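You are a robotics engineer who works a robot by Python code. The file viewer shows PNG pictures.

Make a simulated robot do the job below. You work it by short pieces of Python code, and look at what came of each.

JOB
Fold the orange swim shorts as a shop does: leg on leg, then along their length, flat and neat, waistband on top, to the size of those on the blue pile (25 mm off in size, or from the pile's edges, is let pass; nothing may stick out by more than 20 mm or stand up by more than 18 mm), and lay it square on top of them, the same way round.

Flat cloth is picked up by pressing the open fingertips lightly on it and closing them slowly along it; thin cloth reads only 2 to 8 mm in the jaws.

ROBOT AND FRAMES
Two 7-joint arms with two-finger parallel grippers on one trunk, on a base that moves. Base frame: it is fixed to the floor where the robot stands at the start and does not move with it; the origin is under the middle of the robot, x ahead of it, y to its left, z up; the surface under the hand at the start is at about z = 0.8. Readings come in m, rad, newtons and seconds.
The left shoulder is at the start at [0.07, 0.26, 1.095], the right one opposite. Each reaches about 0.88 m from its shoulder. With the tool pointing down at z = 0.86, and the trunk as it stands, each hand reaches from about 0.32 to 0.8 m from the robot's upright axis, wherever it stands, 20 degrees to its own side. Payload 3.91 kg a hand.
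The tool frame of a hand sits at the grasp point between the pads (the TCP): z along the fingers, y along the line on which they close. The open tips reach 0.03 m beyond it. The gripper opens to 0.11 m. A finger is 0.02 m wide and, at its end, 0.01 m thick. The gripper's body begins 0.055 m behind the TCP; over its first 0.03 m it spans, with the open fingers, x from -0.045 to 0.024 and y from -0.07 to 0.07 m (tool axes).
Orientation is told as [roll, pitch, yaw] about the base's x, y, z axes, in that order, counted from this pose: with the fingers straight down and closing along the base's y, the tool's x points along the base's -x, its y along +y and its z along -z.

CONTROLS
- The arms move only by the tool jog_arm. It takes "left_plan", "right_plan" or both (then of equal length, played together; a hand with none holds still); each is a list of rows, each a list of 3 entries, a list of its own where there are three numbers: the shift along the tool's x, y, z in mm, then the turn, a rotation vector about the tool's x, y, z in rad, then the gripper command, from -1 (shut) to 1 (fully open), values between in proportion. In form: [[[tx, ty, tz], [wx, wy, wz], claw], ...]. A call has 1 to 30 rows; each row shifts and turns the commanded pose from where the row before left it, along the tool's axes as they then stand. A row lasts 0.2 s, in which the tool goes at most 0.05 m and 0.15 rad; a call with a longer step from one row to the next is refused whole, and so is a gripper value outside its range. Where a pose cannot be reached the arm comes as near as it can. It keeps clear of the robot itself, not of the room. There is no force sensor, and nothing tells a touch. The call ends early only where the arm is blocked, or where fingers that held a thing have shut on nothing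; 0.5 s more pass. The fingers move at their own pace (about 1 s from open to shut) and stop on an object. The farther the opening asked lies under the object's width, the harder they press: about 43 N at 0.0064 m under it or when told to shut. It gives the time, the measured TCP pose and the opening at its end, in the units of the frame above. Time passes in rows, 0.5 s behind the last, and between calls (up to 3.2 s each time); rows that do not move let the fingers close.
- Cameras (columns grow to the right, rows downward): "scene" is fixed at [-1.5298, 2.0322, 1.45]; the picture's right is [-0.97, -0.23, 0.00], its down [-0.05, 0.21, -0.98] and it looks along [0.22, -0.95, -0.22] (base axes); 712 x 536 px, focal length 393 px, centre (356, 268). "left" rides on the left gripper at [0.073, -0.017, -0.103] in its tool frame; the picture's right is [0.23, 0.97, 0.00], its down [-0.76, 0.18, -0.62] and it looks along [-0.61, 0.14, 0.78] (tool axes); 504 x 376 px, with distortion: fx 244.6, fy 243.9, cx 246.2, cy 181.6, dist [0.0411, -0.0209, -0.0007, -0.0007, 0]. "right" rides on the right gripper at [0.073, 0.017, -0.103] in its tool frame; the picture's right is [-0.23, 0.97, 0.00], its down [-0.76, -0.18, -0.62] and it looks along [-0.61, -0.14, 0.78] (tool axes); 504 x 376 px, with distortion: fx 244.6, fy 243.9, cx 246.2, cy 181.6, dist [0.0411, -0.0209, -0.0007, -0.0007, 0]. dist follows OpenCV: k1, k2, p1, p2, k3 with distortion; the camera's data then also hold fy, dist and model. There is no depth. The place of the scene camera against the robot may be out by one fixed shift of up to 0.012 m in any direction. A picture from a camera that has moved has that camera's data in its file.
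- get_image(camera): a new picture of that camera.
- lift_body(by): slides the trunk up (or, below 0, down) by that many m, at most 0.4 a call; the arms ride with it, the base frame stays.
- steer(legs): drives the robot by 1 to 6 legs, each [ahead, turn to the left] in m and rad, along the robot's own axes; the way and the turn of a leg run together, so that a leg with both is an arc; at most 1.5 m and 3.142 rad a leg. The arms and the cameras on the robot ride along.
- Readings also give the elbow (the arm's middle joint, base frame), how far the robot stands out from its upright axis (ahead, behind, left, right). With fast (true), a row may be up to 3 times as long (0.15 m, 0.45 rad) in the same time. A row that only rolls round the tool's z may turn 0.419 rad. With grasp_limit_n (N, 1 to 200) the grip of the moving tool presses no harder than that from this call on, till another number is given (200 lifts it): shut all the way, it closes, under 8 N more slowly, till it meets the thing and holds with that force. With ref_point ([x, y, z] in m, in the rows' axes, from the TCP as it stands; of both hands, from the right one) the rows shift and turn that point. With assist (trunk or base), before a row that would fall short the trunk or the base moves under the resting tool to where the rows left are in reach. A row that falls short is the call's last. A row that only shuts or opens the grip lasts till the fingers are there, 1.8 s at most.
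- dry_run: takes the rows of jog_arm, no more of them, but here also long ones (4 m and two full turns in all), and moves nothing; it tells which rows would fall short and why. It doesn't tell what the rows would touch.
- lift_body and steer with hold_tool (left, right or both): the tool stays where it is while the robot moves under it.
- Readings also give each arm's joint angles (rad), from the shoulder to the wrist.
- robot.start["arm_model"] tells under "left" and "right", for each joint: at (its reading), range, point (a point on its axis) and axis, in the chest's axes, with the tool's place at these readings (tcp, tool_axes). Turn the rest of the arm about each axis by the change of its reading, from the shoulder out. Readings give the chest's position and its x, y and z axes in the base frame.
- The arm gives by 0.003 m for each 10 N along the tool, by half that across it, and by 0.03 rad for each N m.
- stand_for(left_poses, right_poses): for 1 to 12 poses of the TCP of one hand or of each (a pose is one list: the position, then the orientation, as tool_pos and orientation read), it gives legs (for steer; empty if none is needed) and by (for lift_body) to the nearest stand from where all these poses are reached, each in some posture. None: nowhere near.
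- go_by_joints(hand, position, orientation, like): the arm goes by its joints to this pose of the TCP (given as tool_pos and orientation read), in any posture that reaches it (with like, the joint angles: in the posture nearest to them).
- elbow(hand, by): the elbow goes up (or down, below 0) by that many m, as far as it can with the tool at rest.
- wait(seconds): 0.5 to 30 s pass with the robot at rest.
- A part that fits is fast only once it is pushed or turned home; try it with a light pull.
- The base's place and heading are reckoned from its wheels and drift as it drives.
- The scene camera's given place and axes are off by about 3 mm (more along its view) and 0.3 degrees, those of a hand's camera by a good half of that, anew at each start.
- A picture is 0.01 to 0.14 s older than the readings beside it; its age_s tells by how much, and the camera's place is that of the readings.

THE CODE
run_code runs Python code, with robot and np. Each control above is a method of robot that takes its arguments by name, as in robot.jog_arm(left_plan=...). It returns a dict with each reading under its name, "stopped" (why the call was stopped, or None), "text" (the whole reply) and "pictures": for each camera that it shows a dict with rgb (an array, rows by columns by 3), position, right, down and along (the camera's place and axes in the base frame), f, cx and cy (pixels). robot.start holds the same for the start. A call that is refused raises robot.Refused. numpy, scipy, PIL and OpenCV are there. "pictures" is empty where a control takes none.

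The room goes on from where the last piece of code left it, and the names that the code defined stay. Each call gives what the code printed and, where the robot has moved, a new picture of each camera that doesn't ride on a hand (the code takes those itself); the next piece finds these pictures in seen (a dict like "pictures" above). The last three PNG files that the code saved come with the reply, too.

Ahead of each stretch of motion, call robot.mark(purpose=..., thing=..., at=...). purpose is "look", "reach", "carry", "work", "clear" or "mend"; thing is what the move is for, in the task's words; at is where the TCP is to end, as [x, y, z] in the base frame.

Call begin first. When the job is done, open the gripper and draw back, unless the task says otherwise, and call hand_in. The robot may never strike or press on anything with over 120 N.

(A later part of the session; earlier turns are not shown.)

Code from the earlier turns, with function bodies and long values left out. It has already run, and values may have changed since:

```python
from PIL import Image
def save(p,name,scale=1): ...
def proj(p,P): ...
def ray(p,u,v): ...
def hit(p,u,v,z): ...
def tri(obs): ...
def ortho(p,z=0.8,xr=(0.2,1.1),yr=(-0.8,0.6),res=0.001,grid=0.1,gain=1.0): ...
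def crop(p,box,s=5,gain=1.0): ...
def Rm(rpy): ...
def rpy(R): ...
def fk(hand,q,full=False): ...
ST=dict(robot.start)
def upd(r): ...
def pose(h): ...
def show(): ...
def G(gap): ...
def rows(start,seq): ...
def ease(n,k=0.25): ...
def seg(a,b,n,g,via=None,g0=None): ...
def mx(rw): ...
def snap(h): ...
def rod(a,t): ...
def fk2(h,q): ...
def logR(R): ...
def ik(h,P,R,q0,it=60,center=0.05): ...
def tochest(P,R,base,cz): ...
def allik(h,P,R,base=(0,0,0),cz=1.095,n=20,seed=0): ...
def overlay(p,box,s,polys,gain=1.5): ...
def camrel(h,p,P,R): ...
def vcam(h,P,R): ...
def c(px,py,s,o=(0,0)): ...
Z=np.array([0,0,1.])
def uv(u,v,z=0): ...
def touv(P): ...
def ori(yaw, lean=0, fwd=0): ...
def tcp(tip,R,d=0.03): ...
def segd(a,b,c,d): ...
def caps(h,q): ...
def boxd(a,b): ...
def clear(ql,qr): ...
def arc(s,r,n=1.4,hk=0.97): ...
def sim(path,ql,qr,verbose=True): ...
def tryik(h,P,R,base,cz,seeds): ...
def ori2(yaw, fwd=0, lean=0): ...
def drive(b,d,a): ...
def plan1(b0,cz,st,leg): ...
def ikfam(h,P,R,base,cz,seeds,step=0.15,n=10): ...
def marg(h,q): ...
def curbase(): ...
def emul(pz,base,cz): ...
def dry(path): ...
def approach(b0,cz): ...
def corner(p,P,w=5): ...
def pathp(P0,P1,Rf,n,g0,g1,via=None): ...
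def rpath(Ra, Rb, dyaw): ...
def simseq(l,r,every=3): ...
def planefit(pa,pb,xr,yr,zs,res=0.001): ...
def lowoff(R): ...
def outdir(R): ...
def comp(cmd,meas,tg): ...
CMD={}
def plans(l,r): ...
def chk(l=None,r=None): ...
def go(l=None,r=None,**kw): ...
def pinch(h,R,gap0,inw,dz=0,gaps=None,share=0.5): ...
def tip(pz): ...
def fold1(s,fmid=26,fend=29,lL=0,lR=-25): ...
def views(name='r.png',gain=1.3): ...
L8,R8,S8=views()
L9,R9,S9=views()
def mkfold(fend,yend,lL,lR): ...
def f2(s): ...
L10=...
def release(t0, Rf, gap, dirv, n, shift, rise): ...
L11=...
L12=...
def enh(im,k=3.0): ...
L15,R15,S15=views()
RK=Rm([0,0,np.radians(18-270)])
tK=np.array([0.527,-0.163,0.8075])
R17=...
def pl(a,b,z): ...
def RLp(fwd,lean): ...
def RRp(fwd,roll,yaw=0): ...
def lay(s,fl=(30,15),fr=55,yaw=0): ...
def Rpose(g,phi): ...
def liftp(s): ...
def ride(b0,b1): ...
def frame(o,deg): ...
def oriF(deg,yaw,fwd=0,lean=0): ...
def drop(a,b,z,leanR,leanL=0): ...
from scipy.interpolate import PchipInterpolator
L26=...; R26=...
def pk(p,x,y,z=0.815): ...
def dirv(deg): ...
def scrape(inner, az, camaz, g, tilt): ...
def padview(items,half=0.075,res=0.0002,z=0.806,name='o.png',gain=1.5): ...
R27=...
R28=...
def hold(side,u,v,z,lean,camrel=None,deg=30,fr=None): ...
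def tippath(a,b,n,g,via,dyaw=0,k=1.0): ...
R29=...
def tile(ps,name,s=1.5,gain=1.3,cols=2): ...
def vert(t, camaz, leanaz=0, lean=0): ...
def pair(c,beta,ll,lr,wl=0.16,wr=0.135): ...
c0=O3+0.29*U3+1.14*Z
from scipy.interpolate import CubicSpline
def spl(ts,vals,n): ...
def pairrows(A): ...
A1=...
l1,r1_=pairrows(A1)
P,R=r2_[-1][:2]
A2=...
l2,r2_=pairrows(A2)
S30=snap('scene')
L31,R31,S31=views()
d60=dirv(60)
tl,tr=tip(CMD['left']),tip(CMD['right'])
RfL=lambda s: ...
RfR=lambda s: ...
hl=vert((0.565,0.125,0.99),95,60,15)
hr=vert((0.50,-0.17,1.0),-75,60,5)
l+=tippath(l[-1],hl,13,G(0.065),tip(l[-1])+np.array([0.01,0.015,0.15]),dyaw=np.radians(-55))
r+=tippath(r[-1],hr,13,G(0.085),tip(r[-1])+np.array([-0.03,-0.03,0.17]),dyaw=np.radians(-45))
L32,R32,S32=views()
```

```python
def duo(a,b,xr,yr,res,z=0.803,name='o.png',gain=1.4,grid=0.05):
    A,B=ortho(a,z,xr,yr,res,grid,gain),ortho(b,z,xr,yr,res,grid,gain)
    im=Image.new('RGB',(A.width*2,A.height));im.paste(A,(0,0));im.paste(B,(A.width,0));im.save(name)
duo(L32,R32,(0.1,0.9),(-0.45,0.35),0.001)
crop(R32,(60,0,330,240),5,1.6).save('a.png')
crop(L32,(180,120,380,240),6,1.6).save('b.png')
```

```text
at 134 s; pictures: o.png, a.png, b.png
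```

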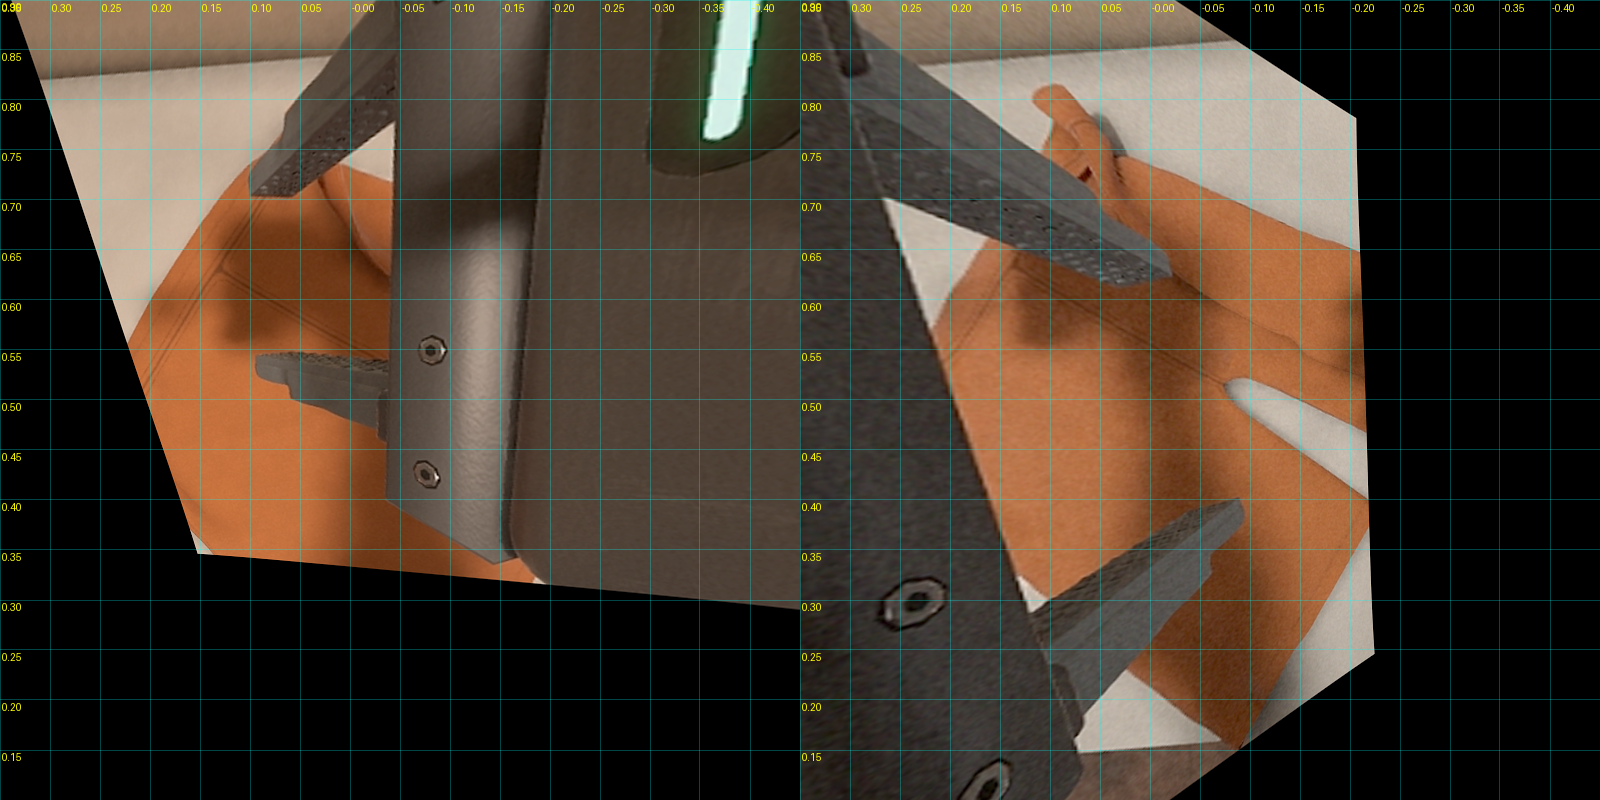

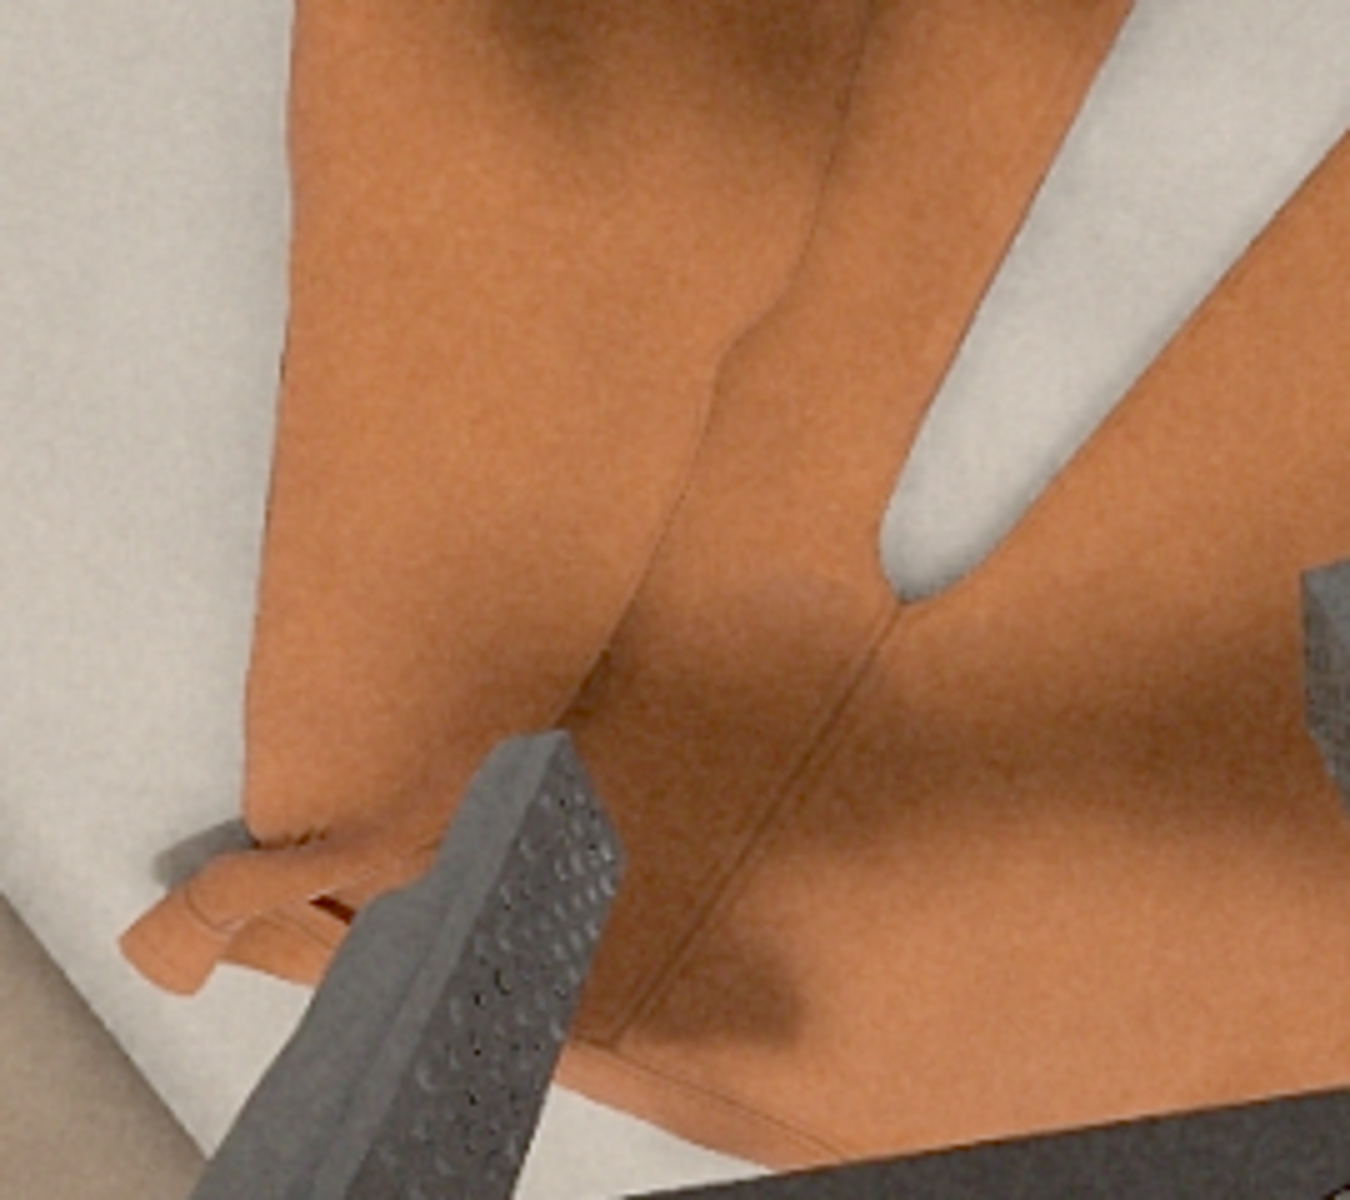

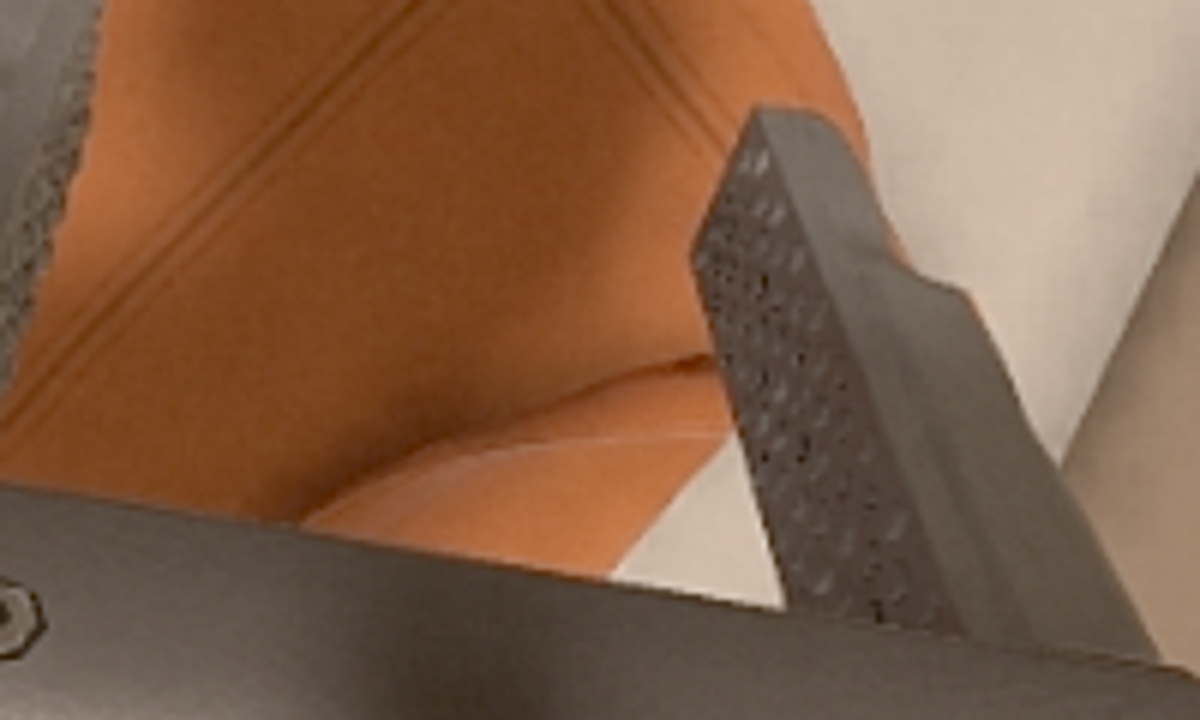

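```python
def tiles(items,name,size=520,cols=3,gain=1.5):
    W=Image.new('RGB',(size*cols,size*((len(items)+cols-1)//cols)))
    for i,(p,cx,cy,h) in enumerate(items):
        box=(max(0,cx-h),max(0,cy-h),max(0,cx-h)+2*h,max(0,cy-h)+2*h)
        W.paste(crop(p,box,1,gain).resize((size,size),Image.BICUBIC),((i%cols)*size,(i//cols)*size))
    W.save(name)
tiles([(R17,95,160,45),(R26,262,80,35),(R27,240,80,65),(R31,270,120,75),(R32,110,175,35),(L26,300,80,45)],'a.png')
tile([L10,L11,L12,L15],'b.png')
tile([R28,R29,L8,L9],'c.png')
```

```text
at 134 s; pictures: a.png, b.png, c.png
```

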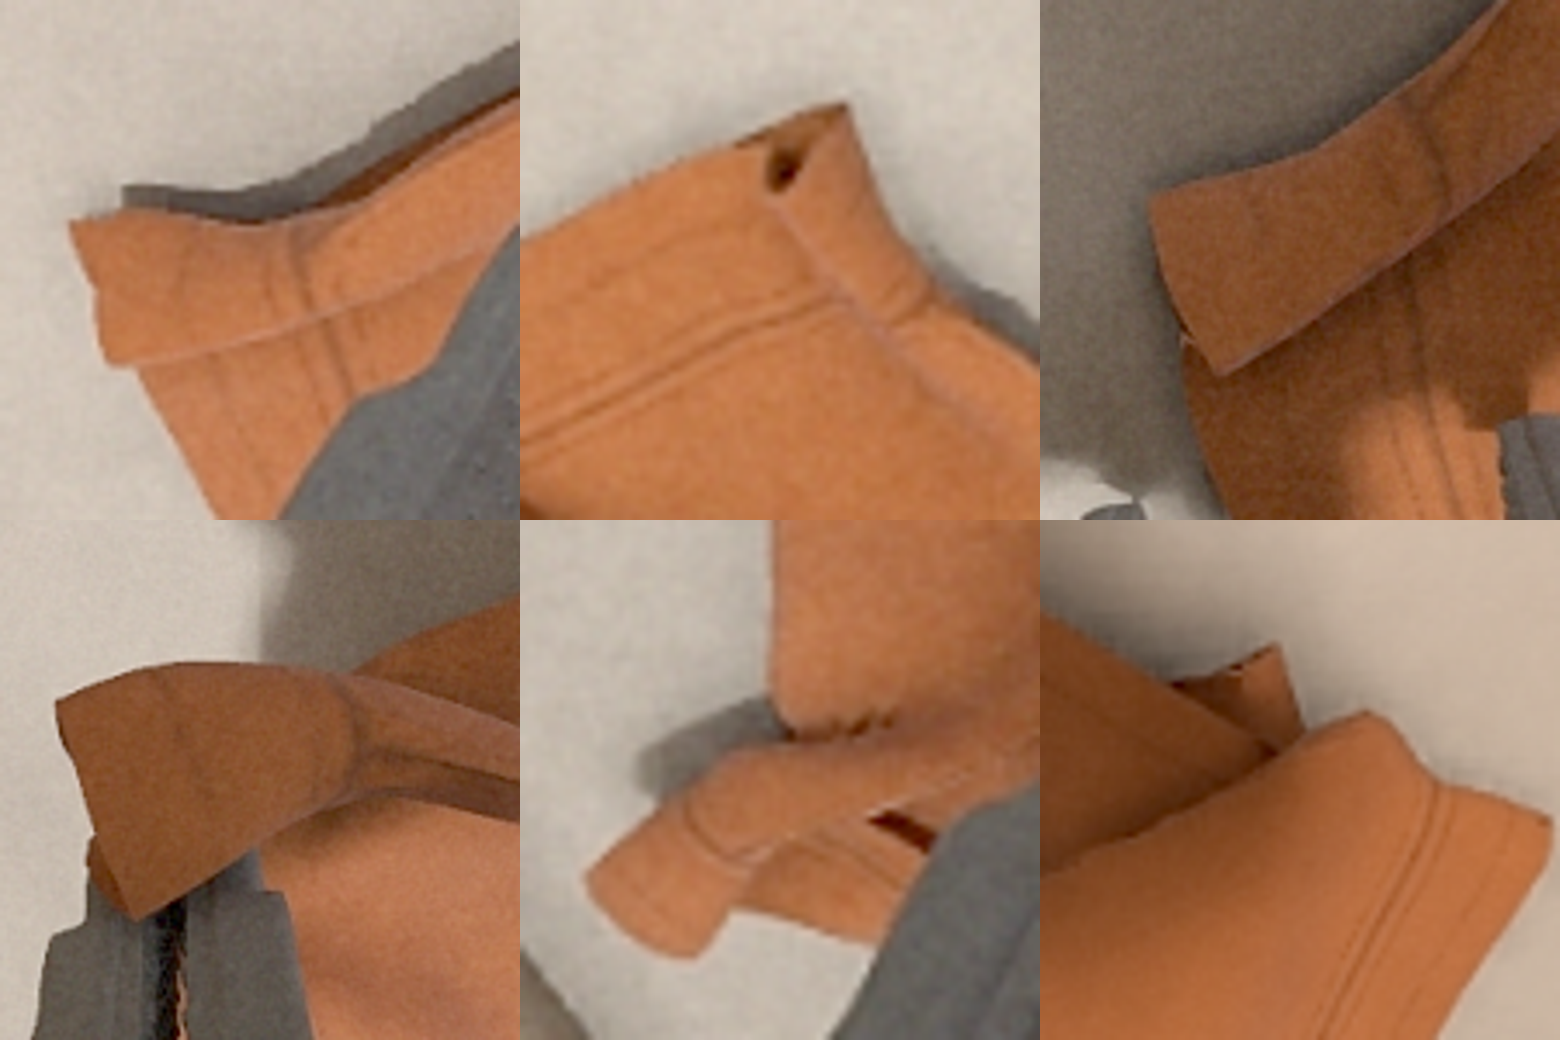

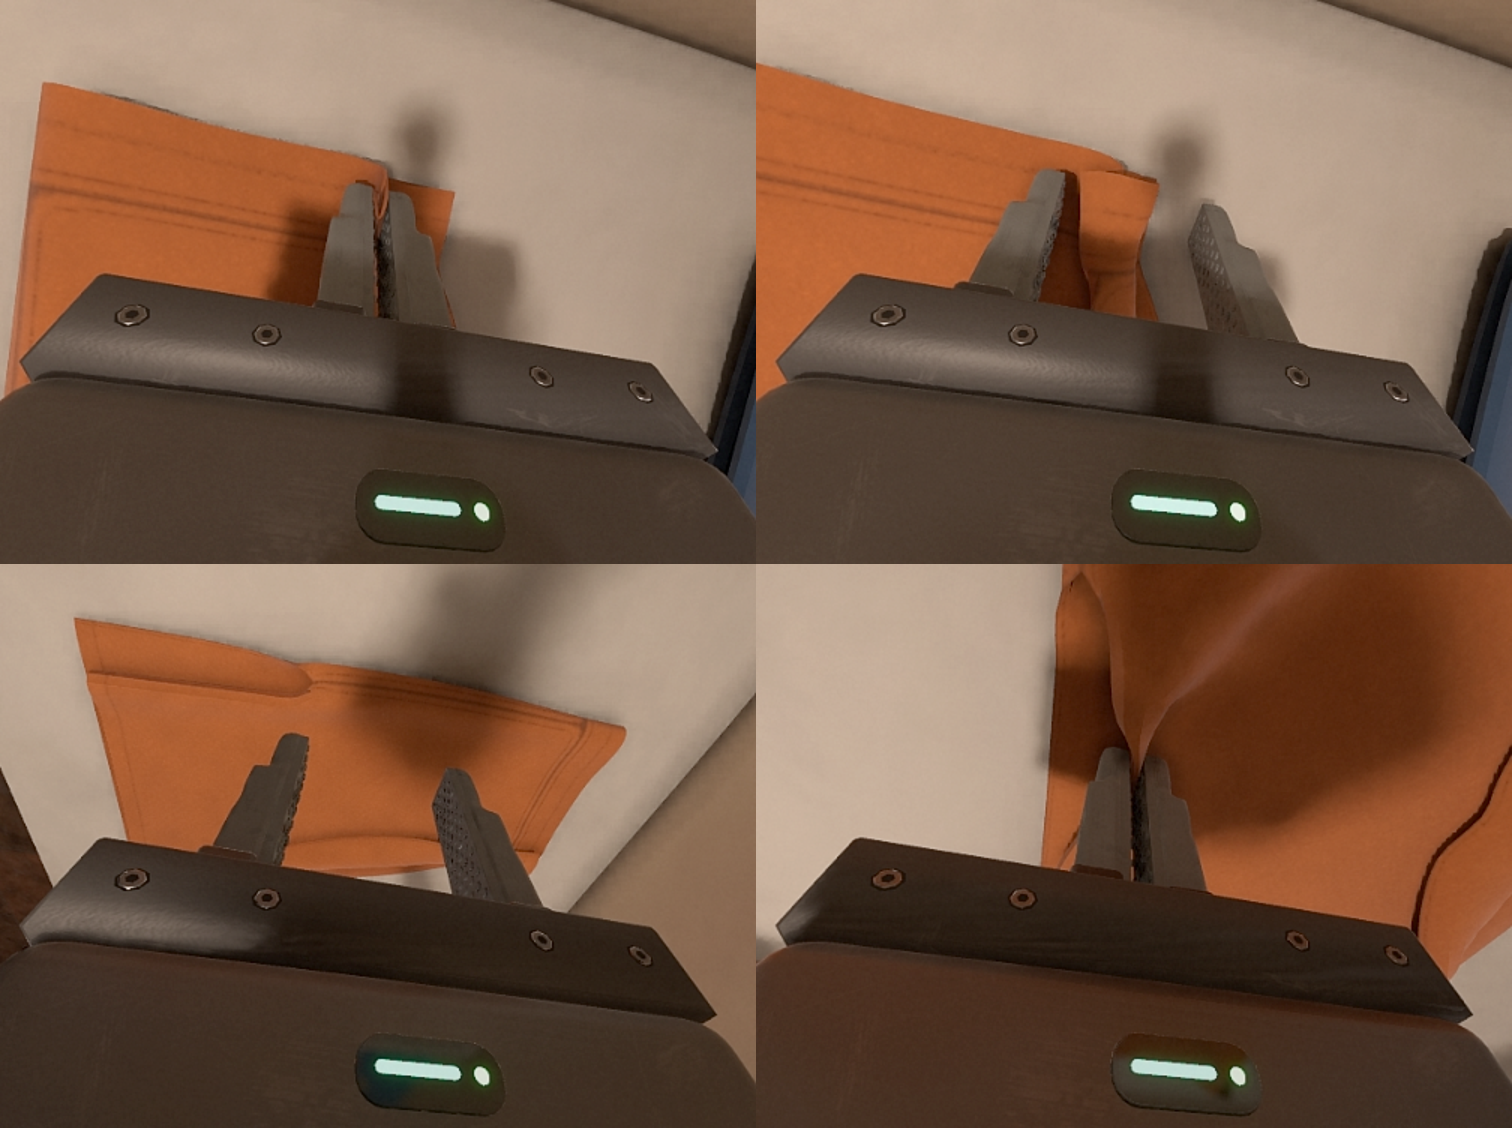

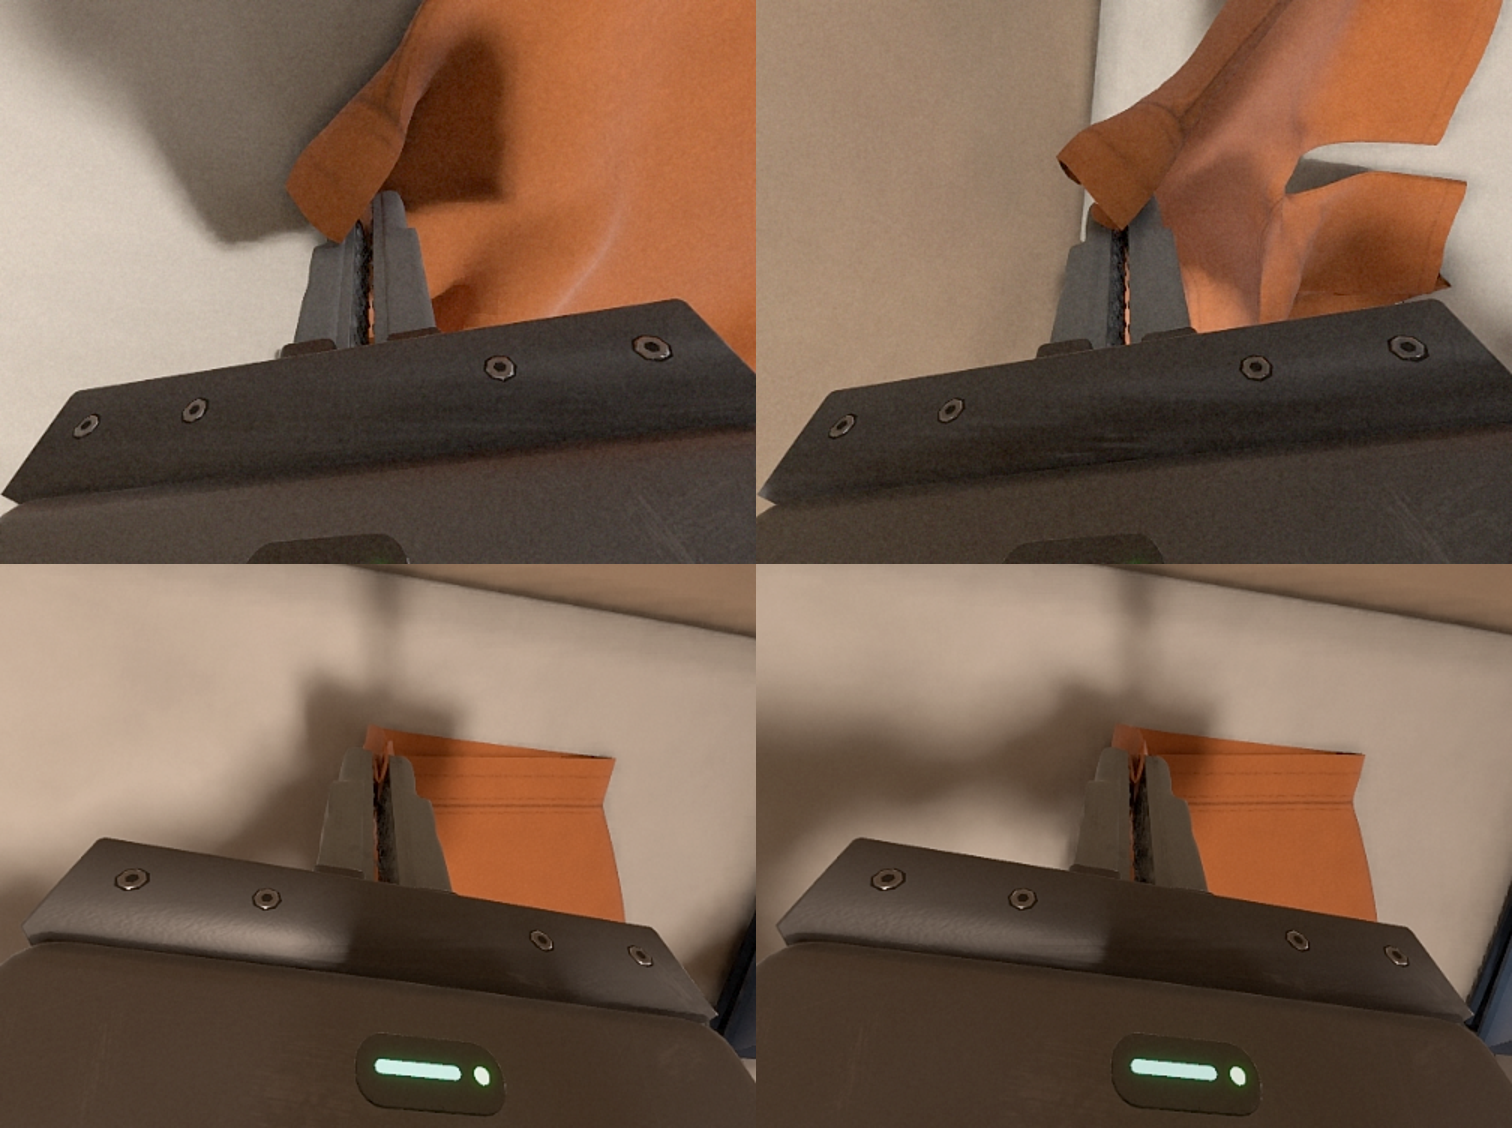

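```python
b0=curbase()
robot.mark(purpose='reach',thing='orange swim shorts',at=[0.566,-0.415,1.03])
res=upd(robot.steer(legs=[[0,-0.53]],hold_tool='left'));print(res['text'][:400])
for h in CMD:CMD[h]=pose(h)
L33,R33,S33=views();show()
duo(L33,R33,(0.15,0.95),(-0.7,0.1),0.001)
```

```text
time_s: 139.2
left_tool_pos: [0.559, 0.1207, 1.0191]
left_orientation: [0.154, 0.211, -1.47]
left_finger_gap: 0.0651
left_joint angles: [2.108, 0.733, -2.236, 1.669, -1.278, 0.101, 0.716]
left_elbow: [0.31, 0.142, 1.333]
right_tool_pos: [0.5662, -0.408, 1.0303]
right_orientation: [-0.061, -0.065, 1.299]
right_finger_gap: 0.0848
right_joint angles: [2.03, 0.274, -1.852, 2.026, -1.225, 0.243, 2.248]
left [0.559, 0.1207, 1.0191] [0.154, 0.211, -1.47] gap 0.0651 q [2.108, 0.733, -2.236, 1.669, -1.278, 0.101, 0.716] el [0.31, 0.142, 1.333]
right [0.5662, -0.408, 1.0303] [-0.061, -0.065, 1.299] gap 0.0848 q [2.03, 0.274, -1.852, 2.026, -1.225, 0.243, 2.248] el [0.564, -0.651, 1.355]
base [0.0949, -0.4173, 0.224] chest [0.093, -0.4154, 1.1971] t 139.2 stopped None
at 139 s; pictures: scene, r.png, s.png, o.png
```

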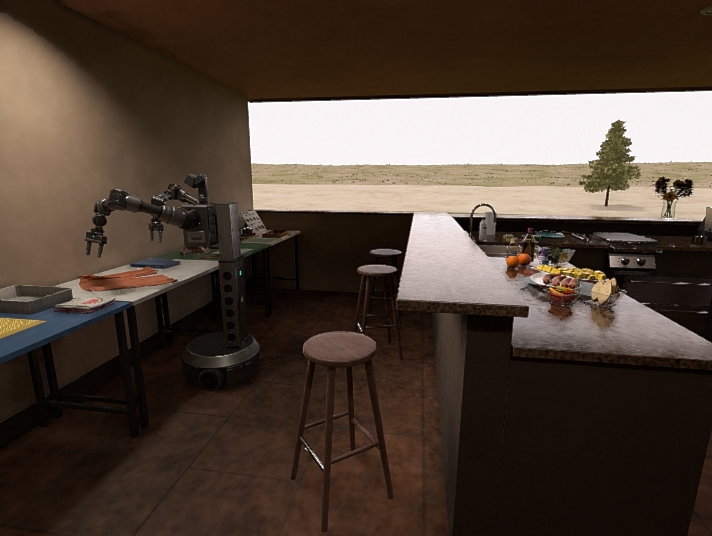

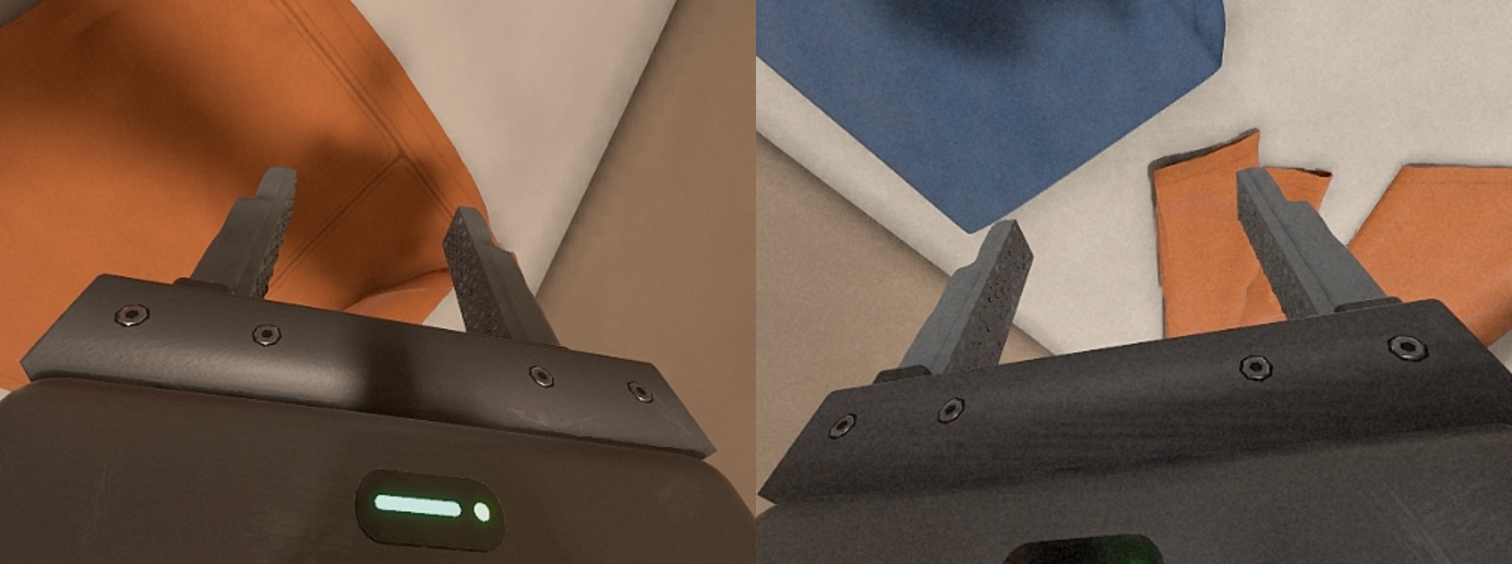

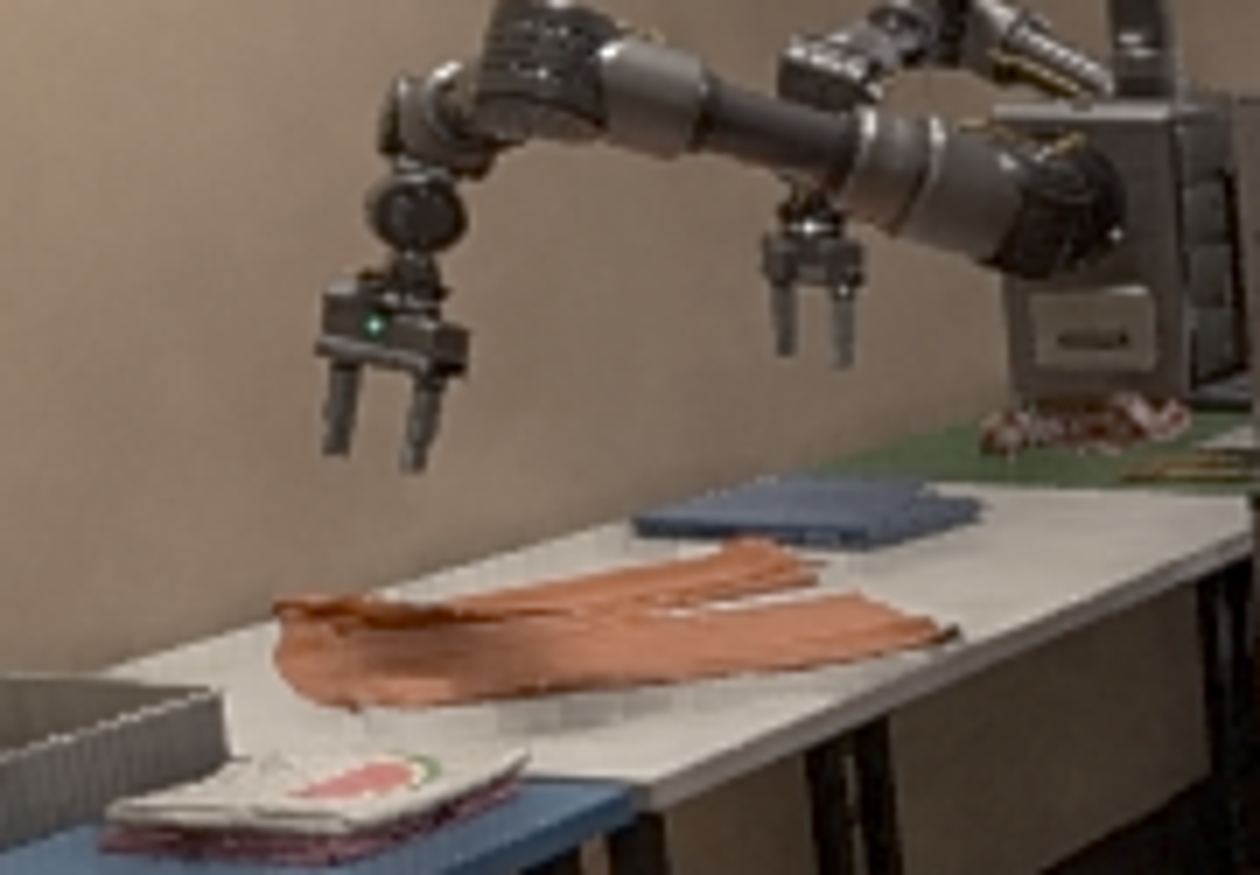

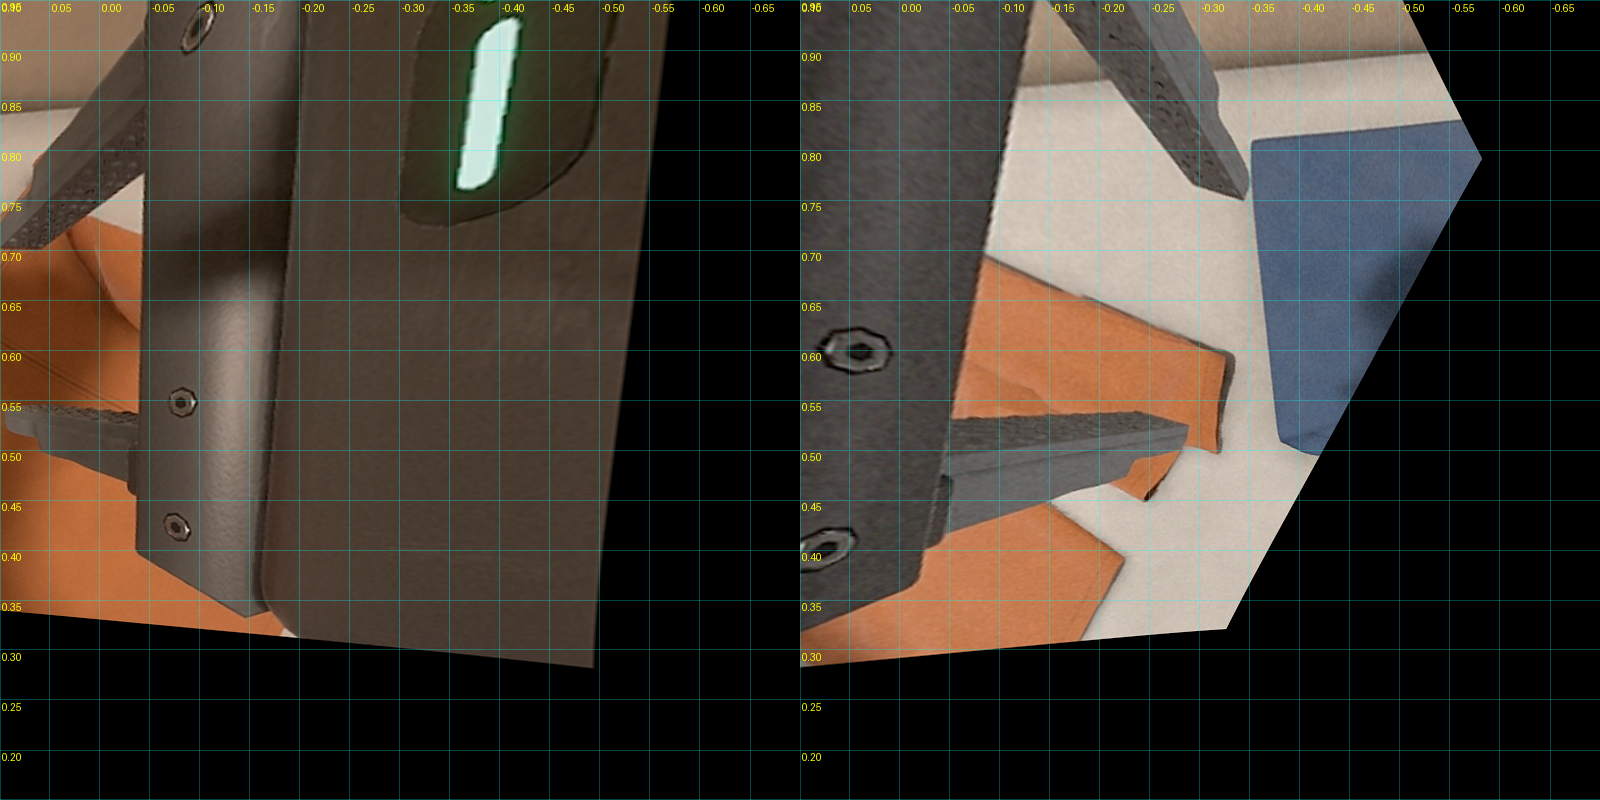

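```python
b=curbase();ql,qr=ST['left_joint angles'],ST['right_joint angles']
for cz in (1.2,1.12):
    for lean in (5,10,15):
        print(cz,lean)
        sim([('start',b,cz,vert((0.65,0.03,0.806),170,-10,0),vert((0.50,-0.18,0.806),-20,-20,0)),
             ('end',b,cz,vert((0.805,0.0,0.806),178,0,lean),vert((0.77,-0.27,0.806),-15,-15,lean+10))],ql,qr)
# wall line and corner height
for p,pts in((L33,[(440,0),(400,85),(365,160)]),(R33,[(0,88),(60,127),(190,228)])):
    for u,v in pts:print(hit(p,u,v,0.80).round(3),end=' ')
print(RK, tK)
crop(S33,(70,262,130,298),20,1.5).save('a.png');crop(R33,(230,60,400,230),7,1.5).save('b.png')
```

```text
1.2 5
start L 0.000 0.00 [ 1.53  0.42 -1.93  0.97 -1.23  0.18  1.76] R 0.003 0.01 [ 1.38 -0.38 -1.68  1.07 -1.45 -0.13  0.45] arm 0.109 chest 0.205
end L 0.044 0.12 [ 1.5   0.02 -2.55  0.39 -0.7   0.82  2.21] R 0.007 0.02 [ 1.55 -0.38 -2.55  0.6  -0.9   0.47  0.16] arm 0.090 chest 0.216
1.2 10
start L 0.000 0.00 [ 1.53  0.42 -1.93  0.97 -1.23  0.18  1.76] R 0.003 0.01 [ 1.38 -0.38 -1.68  1.07 -1.45 -0.13  0.45] arm 0.109 chest 0.205
end L 0.028 0.07 [ 1.51  0.05 -2.55  0.45 -0.64  0.73  2.24] R 0.005 0.01 [ 1.49 -0.38 -2.31  0.51 -1.08  0.21 -0.02] arm 0.094 chest 0.212
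1.2 15
start L 0.000 0.00 [ 1.53  0.42 -1.93  0.97 -1.23  0.18  1.76] R 0.003 0.01 [ 1.38 -0.38 -1.68  1.07 -1.45 -0.13  0.45] arm 0.109 chest 0.205
end L 0.011 0.03 [ 1.52  0.07 -2.55  0.5  -0.59  0.63  2.26] R 0.000 0.00 [ 1.35 -0.35 -1.57  0.31 -1.19 -0.52 -0.5 ] arm 0.098 chest 0.208
1.12 5
start L 0.000 0.00 [ 1.71  0.44 -2.03  1.1  -1.27  0.29  1.85] R 0.001 0.00 [ 1.61 -0.38 -1.7   1.2  -1.45  0.09  0.58] arm 0.108 chest 0.212
end L 0.038 0.09 [ 1.52 -0.07 -2.55  0.1  -1.04  0.97  1.89] R 0.001 0.00 [ 1.7  -0.38 -2.48  0.64 -1.01  0.54  0.12] arm 0.071 chest 0.216
1.12 10
start L 0.000 0.00 [ 1.71  0.44 -2.03  1.1  -1.27  0.29  1.85] R 0.001 0.00 [ 1.61 -0.38 -1.7   1.2  -1.45  0.09  0.58] arm 0.108 chest 0.212
end L 0.020 0.06 [ 1.65  0.05 -2.55  0.5  -0.75  0.79  2.19] R 0.000 0.00 [ 1.6  -0.37 -2.08  0.49 -1.28  0.12 -0.16] arm 0.093 chest 0.216
1.12 15
start L 0.000 0.00 [ 1.71  0.44 -2.03  1.1  -1.27  0.29  1.85] R 0.001 0.00 [ 1.61 -0.38 -1.7   1.2  -1.45  0.09  0.58] arm 0.108 chest 0.212
end L 0.000 0.00 [ 1.59  0.03 -2.51  0.36 -0.8   0.76  2.09] R 0.000 0.00 [ 1.59 -0.32 -1.93  0.6  -1.31 -0.12 -0.13] arm 0.093 chest 0.222
[0.806 0.308 0.8  ] [0.813 0.206 0.8  ] [0.823 0.088 0.8  ] [ 0.903 -0.527  0.8  ] [ 0.885 -0.449  0.8  ] [ 0.865 -0.15   0.8  ] [[ 0.309 -0.951  0.   ]
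 [-0.951 -0.309  0.   ]
 [ 0.     0.    -1.   ]] [ 0.527 -0.163  0.807]
at 139 s; pictures: a.png, b.png
```

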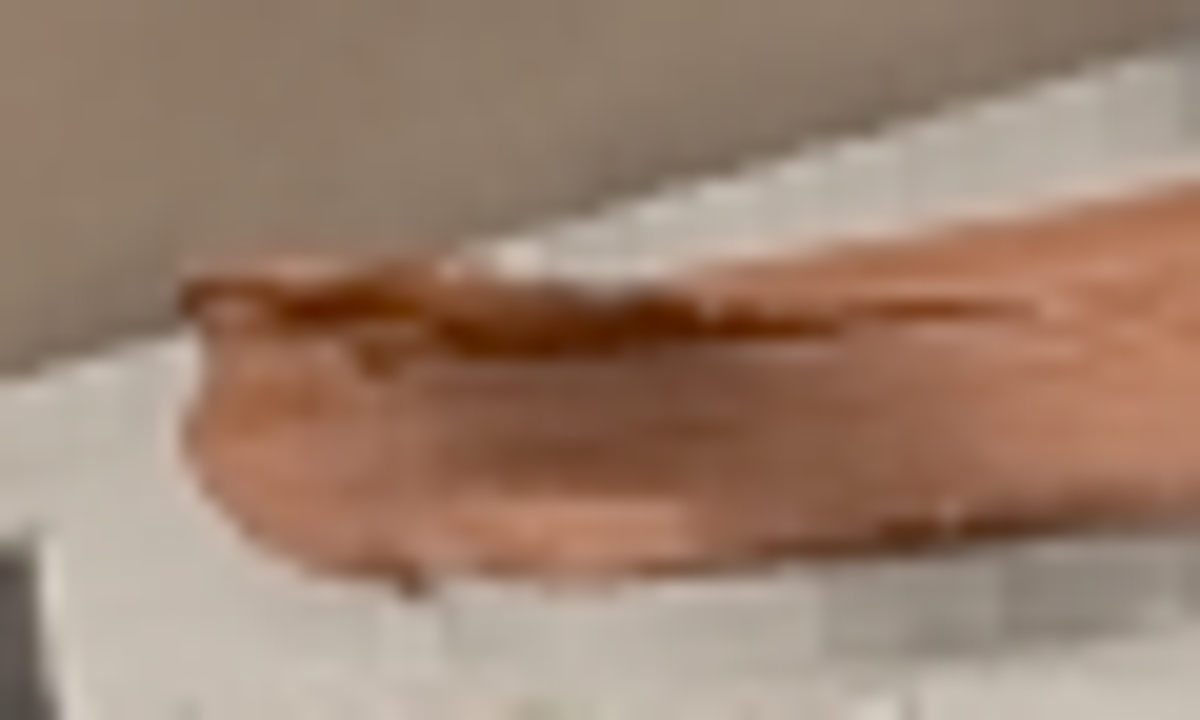

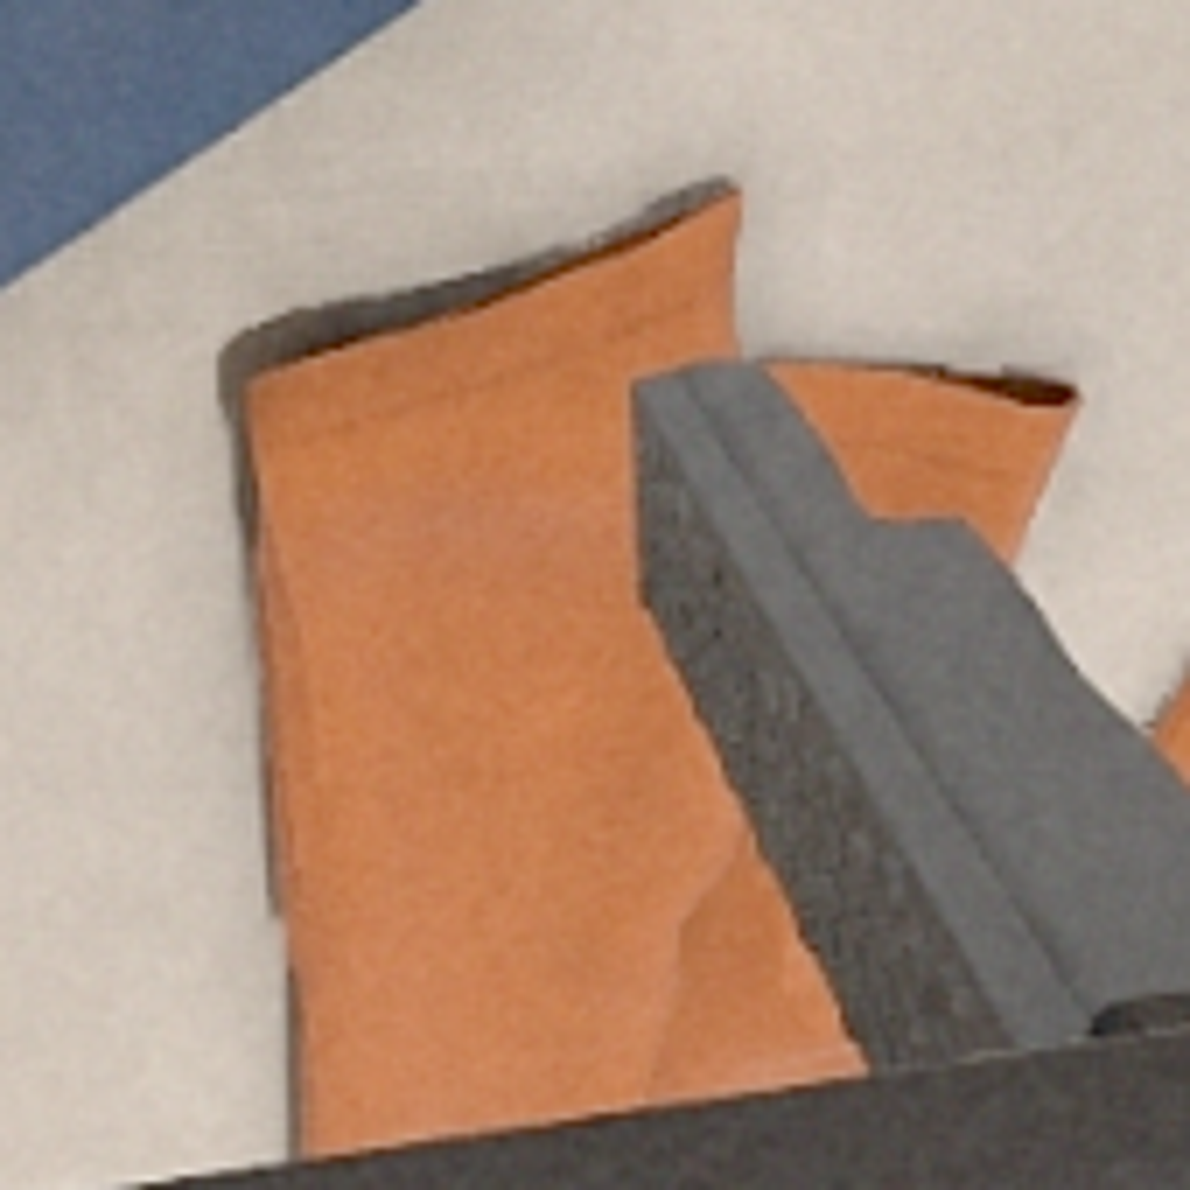

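```python
def keyrows(ts,K,n,g):
    # K rows: x,y,z,camaz,leanaz,lean ; pchip through the keys
    f=PchipInterpolator(ts,np.array(K,float));out=[]
    for i,t in enumerate(np.linspace(ts[0],ts[-1],n+1)[1:]):
        a=f(t);out.append((*vert(a[:3],a[3],a[4],a[5]),g if np.isscalar(g) else g[i]))
    return out
sL=vert((0.588,0.012,0.812),156,-20,0);sR=vert((0.503,-0.187,0.812),-24,-24,0)
l=tippath(CMD['left'],sL,13,G(0.10),np.array([0.58,0.02,0.95]),dyaw=np.radians(61))
r=tippath(CMD['right'],sR,13,G(0.06),np.array([0.50,-0.21,0.97]),dyaw=np.radians(82),k=1.0)
KL=[[0.588,0.012,0.812,156,-20,0],[0.594,0.009,0.8072,156,-20,0],[0.69,-0.042,0.8072,163,-14,4],[0.77,-0.088,0.8078,172,-6,13],[0.797,-0.102,0.809,175,-4,18],[0.797,-0.102,0.86,175,-4,20]]
KR=[[0.503,-0.187,0.812,-24,-24,0],[0.508,-0.189,0.8068,-24,-24,0],[0.61,-0.238,0.8068,-24,-24,2],[0.705,-0.283,0.8075,-22,-22,9],[0.738,-0.297,0.812,-20,-20,14],[0.742,-0.297,0.86,-20,-20,17]]
ts=[0,2,7,11.5,14,17]
l+=keyrows(ts,KL,17,G(0.10));r+=keyrows(ts,KR,17,G(0.06))
print(mx(rows(CMD['left'],l)),mx(rows(CMD['right'],r)))
simseq(l,r,3);ok=chk(l,r)
P,R=r[-4][:2];print(P+R@[0.073,0.017,-0.103])
```

```text
(np.float64(26.414710390235214), np.float64(0.09865027268081929)) (np.float64(33.61069796954535), np.float64(0.1282515302052962))
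 0 L 0.000 0.00 [ 2.06  0.74 -2.15  1.66 -1.34  0.08  0.74] R 0.000 0.00 [ 2.07  0.23 -1.91  2.02 -1.15  0.26  2.24] arm 0.252 chest 0.218
 3 L 0.000 0.00 [ 2.    0.63 -2.16  1.63 -1.32  0.15  1.08] R 0.000 0.00 [ 2.    0.01 -1.89  1.85 -1.12  0.27  1.95] arm 0.248 chest 0.219
 6 L 0.000 0.00 [ 1.88  0.58 -2.12  1.56 -1.28  0.18  1.39] R 0.000 0.00 [ 1.89 -0.19 -1.91  1.62 -1.13  0.27  1.55] arm 0.157 chest 0.218
 9 L 0.000 0.00 [ 1.72  0.57 -2.03  1.49 -1.25  0.13  1.64] R 0.000 0.00 [ 1.73 -0.33 -1.94  1.38 -1.17  0.22  1.07] arm 0.078 chest 0.217
12 L 0.000 0.00 [ 1.58  0.58 -1.94  1.42 -1.21  0.06  1.77] R 0.000 0.00 [ 1.48 -0.38 -1.81  1.14 -1.35  0.01  0.6 ] arm 0.056 chest 0.210
15 L 0.000 0.00 [ 1.56  0.54 -1.93  1.34 -1.21  0.07  1.76] R 0.000 0.00 [ 1.54 -0.38 -1.93  1.16 -1.24  0.11  0.63] arm 0.055 chest 0.213
18 L 0.000 0.00 [ 1.52  0.36 -1.89  1.04 -1.21  0.11  1.74] R 0.000 0.00 [ 1.55 -0.29 -1.97  1.07 -1.23  0.14  0.46] arm 0.052 chest 0.226
21 L 0.000 0.00 [ 1.47  0.18 -1.82  0.72 -1.2   0.11  1.7 ] R 0.000 0.00 [ 1.54 -0.25 -1.98  0.91 -1.24  0.14  0.26] arm 0.046 chest 0.231
24 L 0.000 0.00 [ 1.44  0.04 -1.76  0.46 -1.12  0.08  1.68] R 0.000 0.00 [ 1.5  -0.24 -1.97  0.72 -1.27  0.07  0.05] arm 0.039 chest 0.231
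27 L 0.000 0.00 [ 1.41  0.07 -1.6   0.51 -1.08 -0.09  1.67] R 0.000 0.00 [ 1.5  -0.23 -1.92  0.69 -1.29 -0.05 -0.03] arm 0.035 chest 0.232
29 L 0.000 0.00 [ 1.46  0.13 -1.52  0.65 -1.16 -0.16  1.73] R 0.000 0.00 [ 1.59 -0.22 -1.94  0.8  -1.32 -0.02  0.05] arm 0.034 chest 0.236
every row is in reach
[ 0.769 -0.326  0.959]
at 139 s; pictures: scene
```

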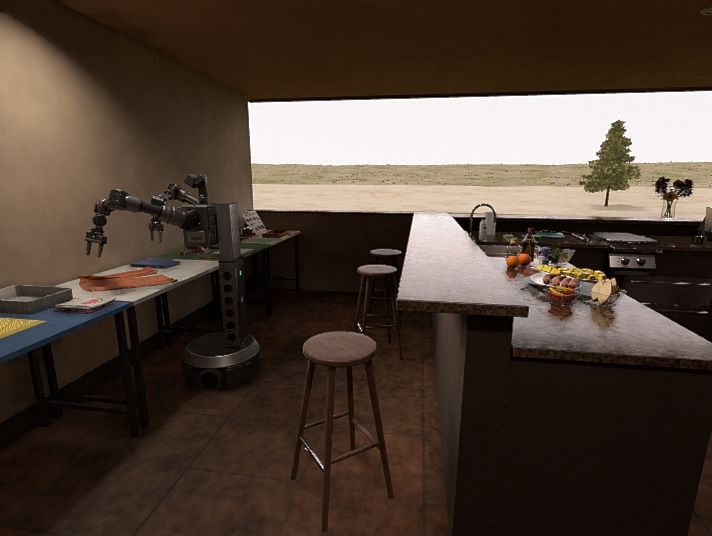

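```python
robot.mark(purpose='mend',thing='orange swim shorts',at=[float(v) for v in l[26][0]])
go(l[:13],r[:13]);lrest,rrest=l[13:],r[13:]
L34,R34,S34=views();show()
padview([(L34,pose('left'),0.10),(R34,pose('right'),0.06)],half=0.1,res=0.00028)
```

```text
left meas-cmd mm [-0.5  0.2 -0.1] rot [ 0.001  0.002 -0.002]
right meas-cmd mm [-0.3  0.3 -0.5] rot [-0.003 -0.001 -0.002]
left [0.5875, 0.0122, 0.8419] [0.0, 0.002, -0.421] gap 0.0999 q [1.632, 0.559, -2.053, 1.429, -1.133, 0.112, 1.81] el [0.391, 0.101, 1.204]
right [0.5027, -0.1867, 0.8415] [0.002, 0.002, 2.721] gap 0.0599 q [1.614, -0.414, -2.032, 1.216, -1.131, 0.197, 0.738] el [0.507, -0.406, 1.198]
base [0.0949, -0.4173, 0.224] chest [0.0925, -0.4157, 1.1977] t 142.4 stopped None
at 142 s; pictures: scene, r.png, s.png, o.png
```

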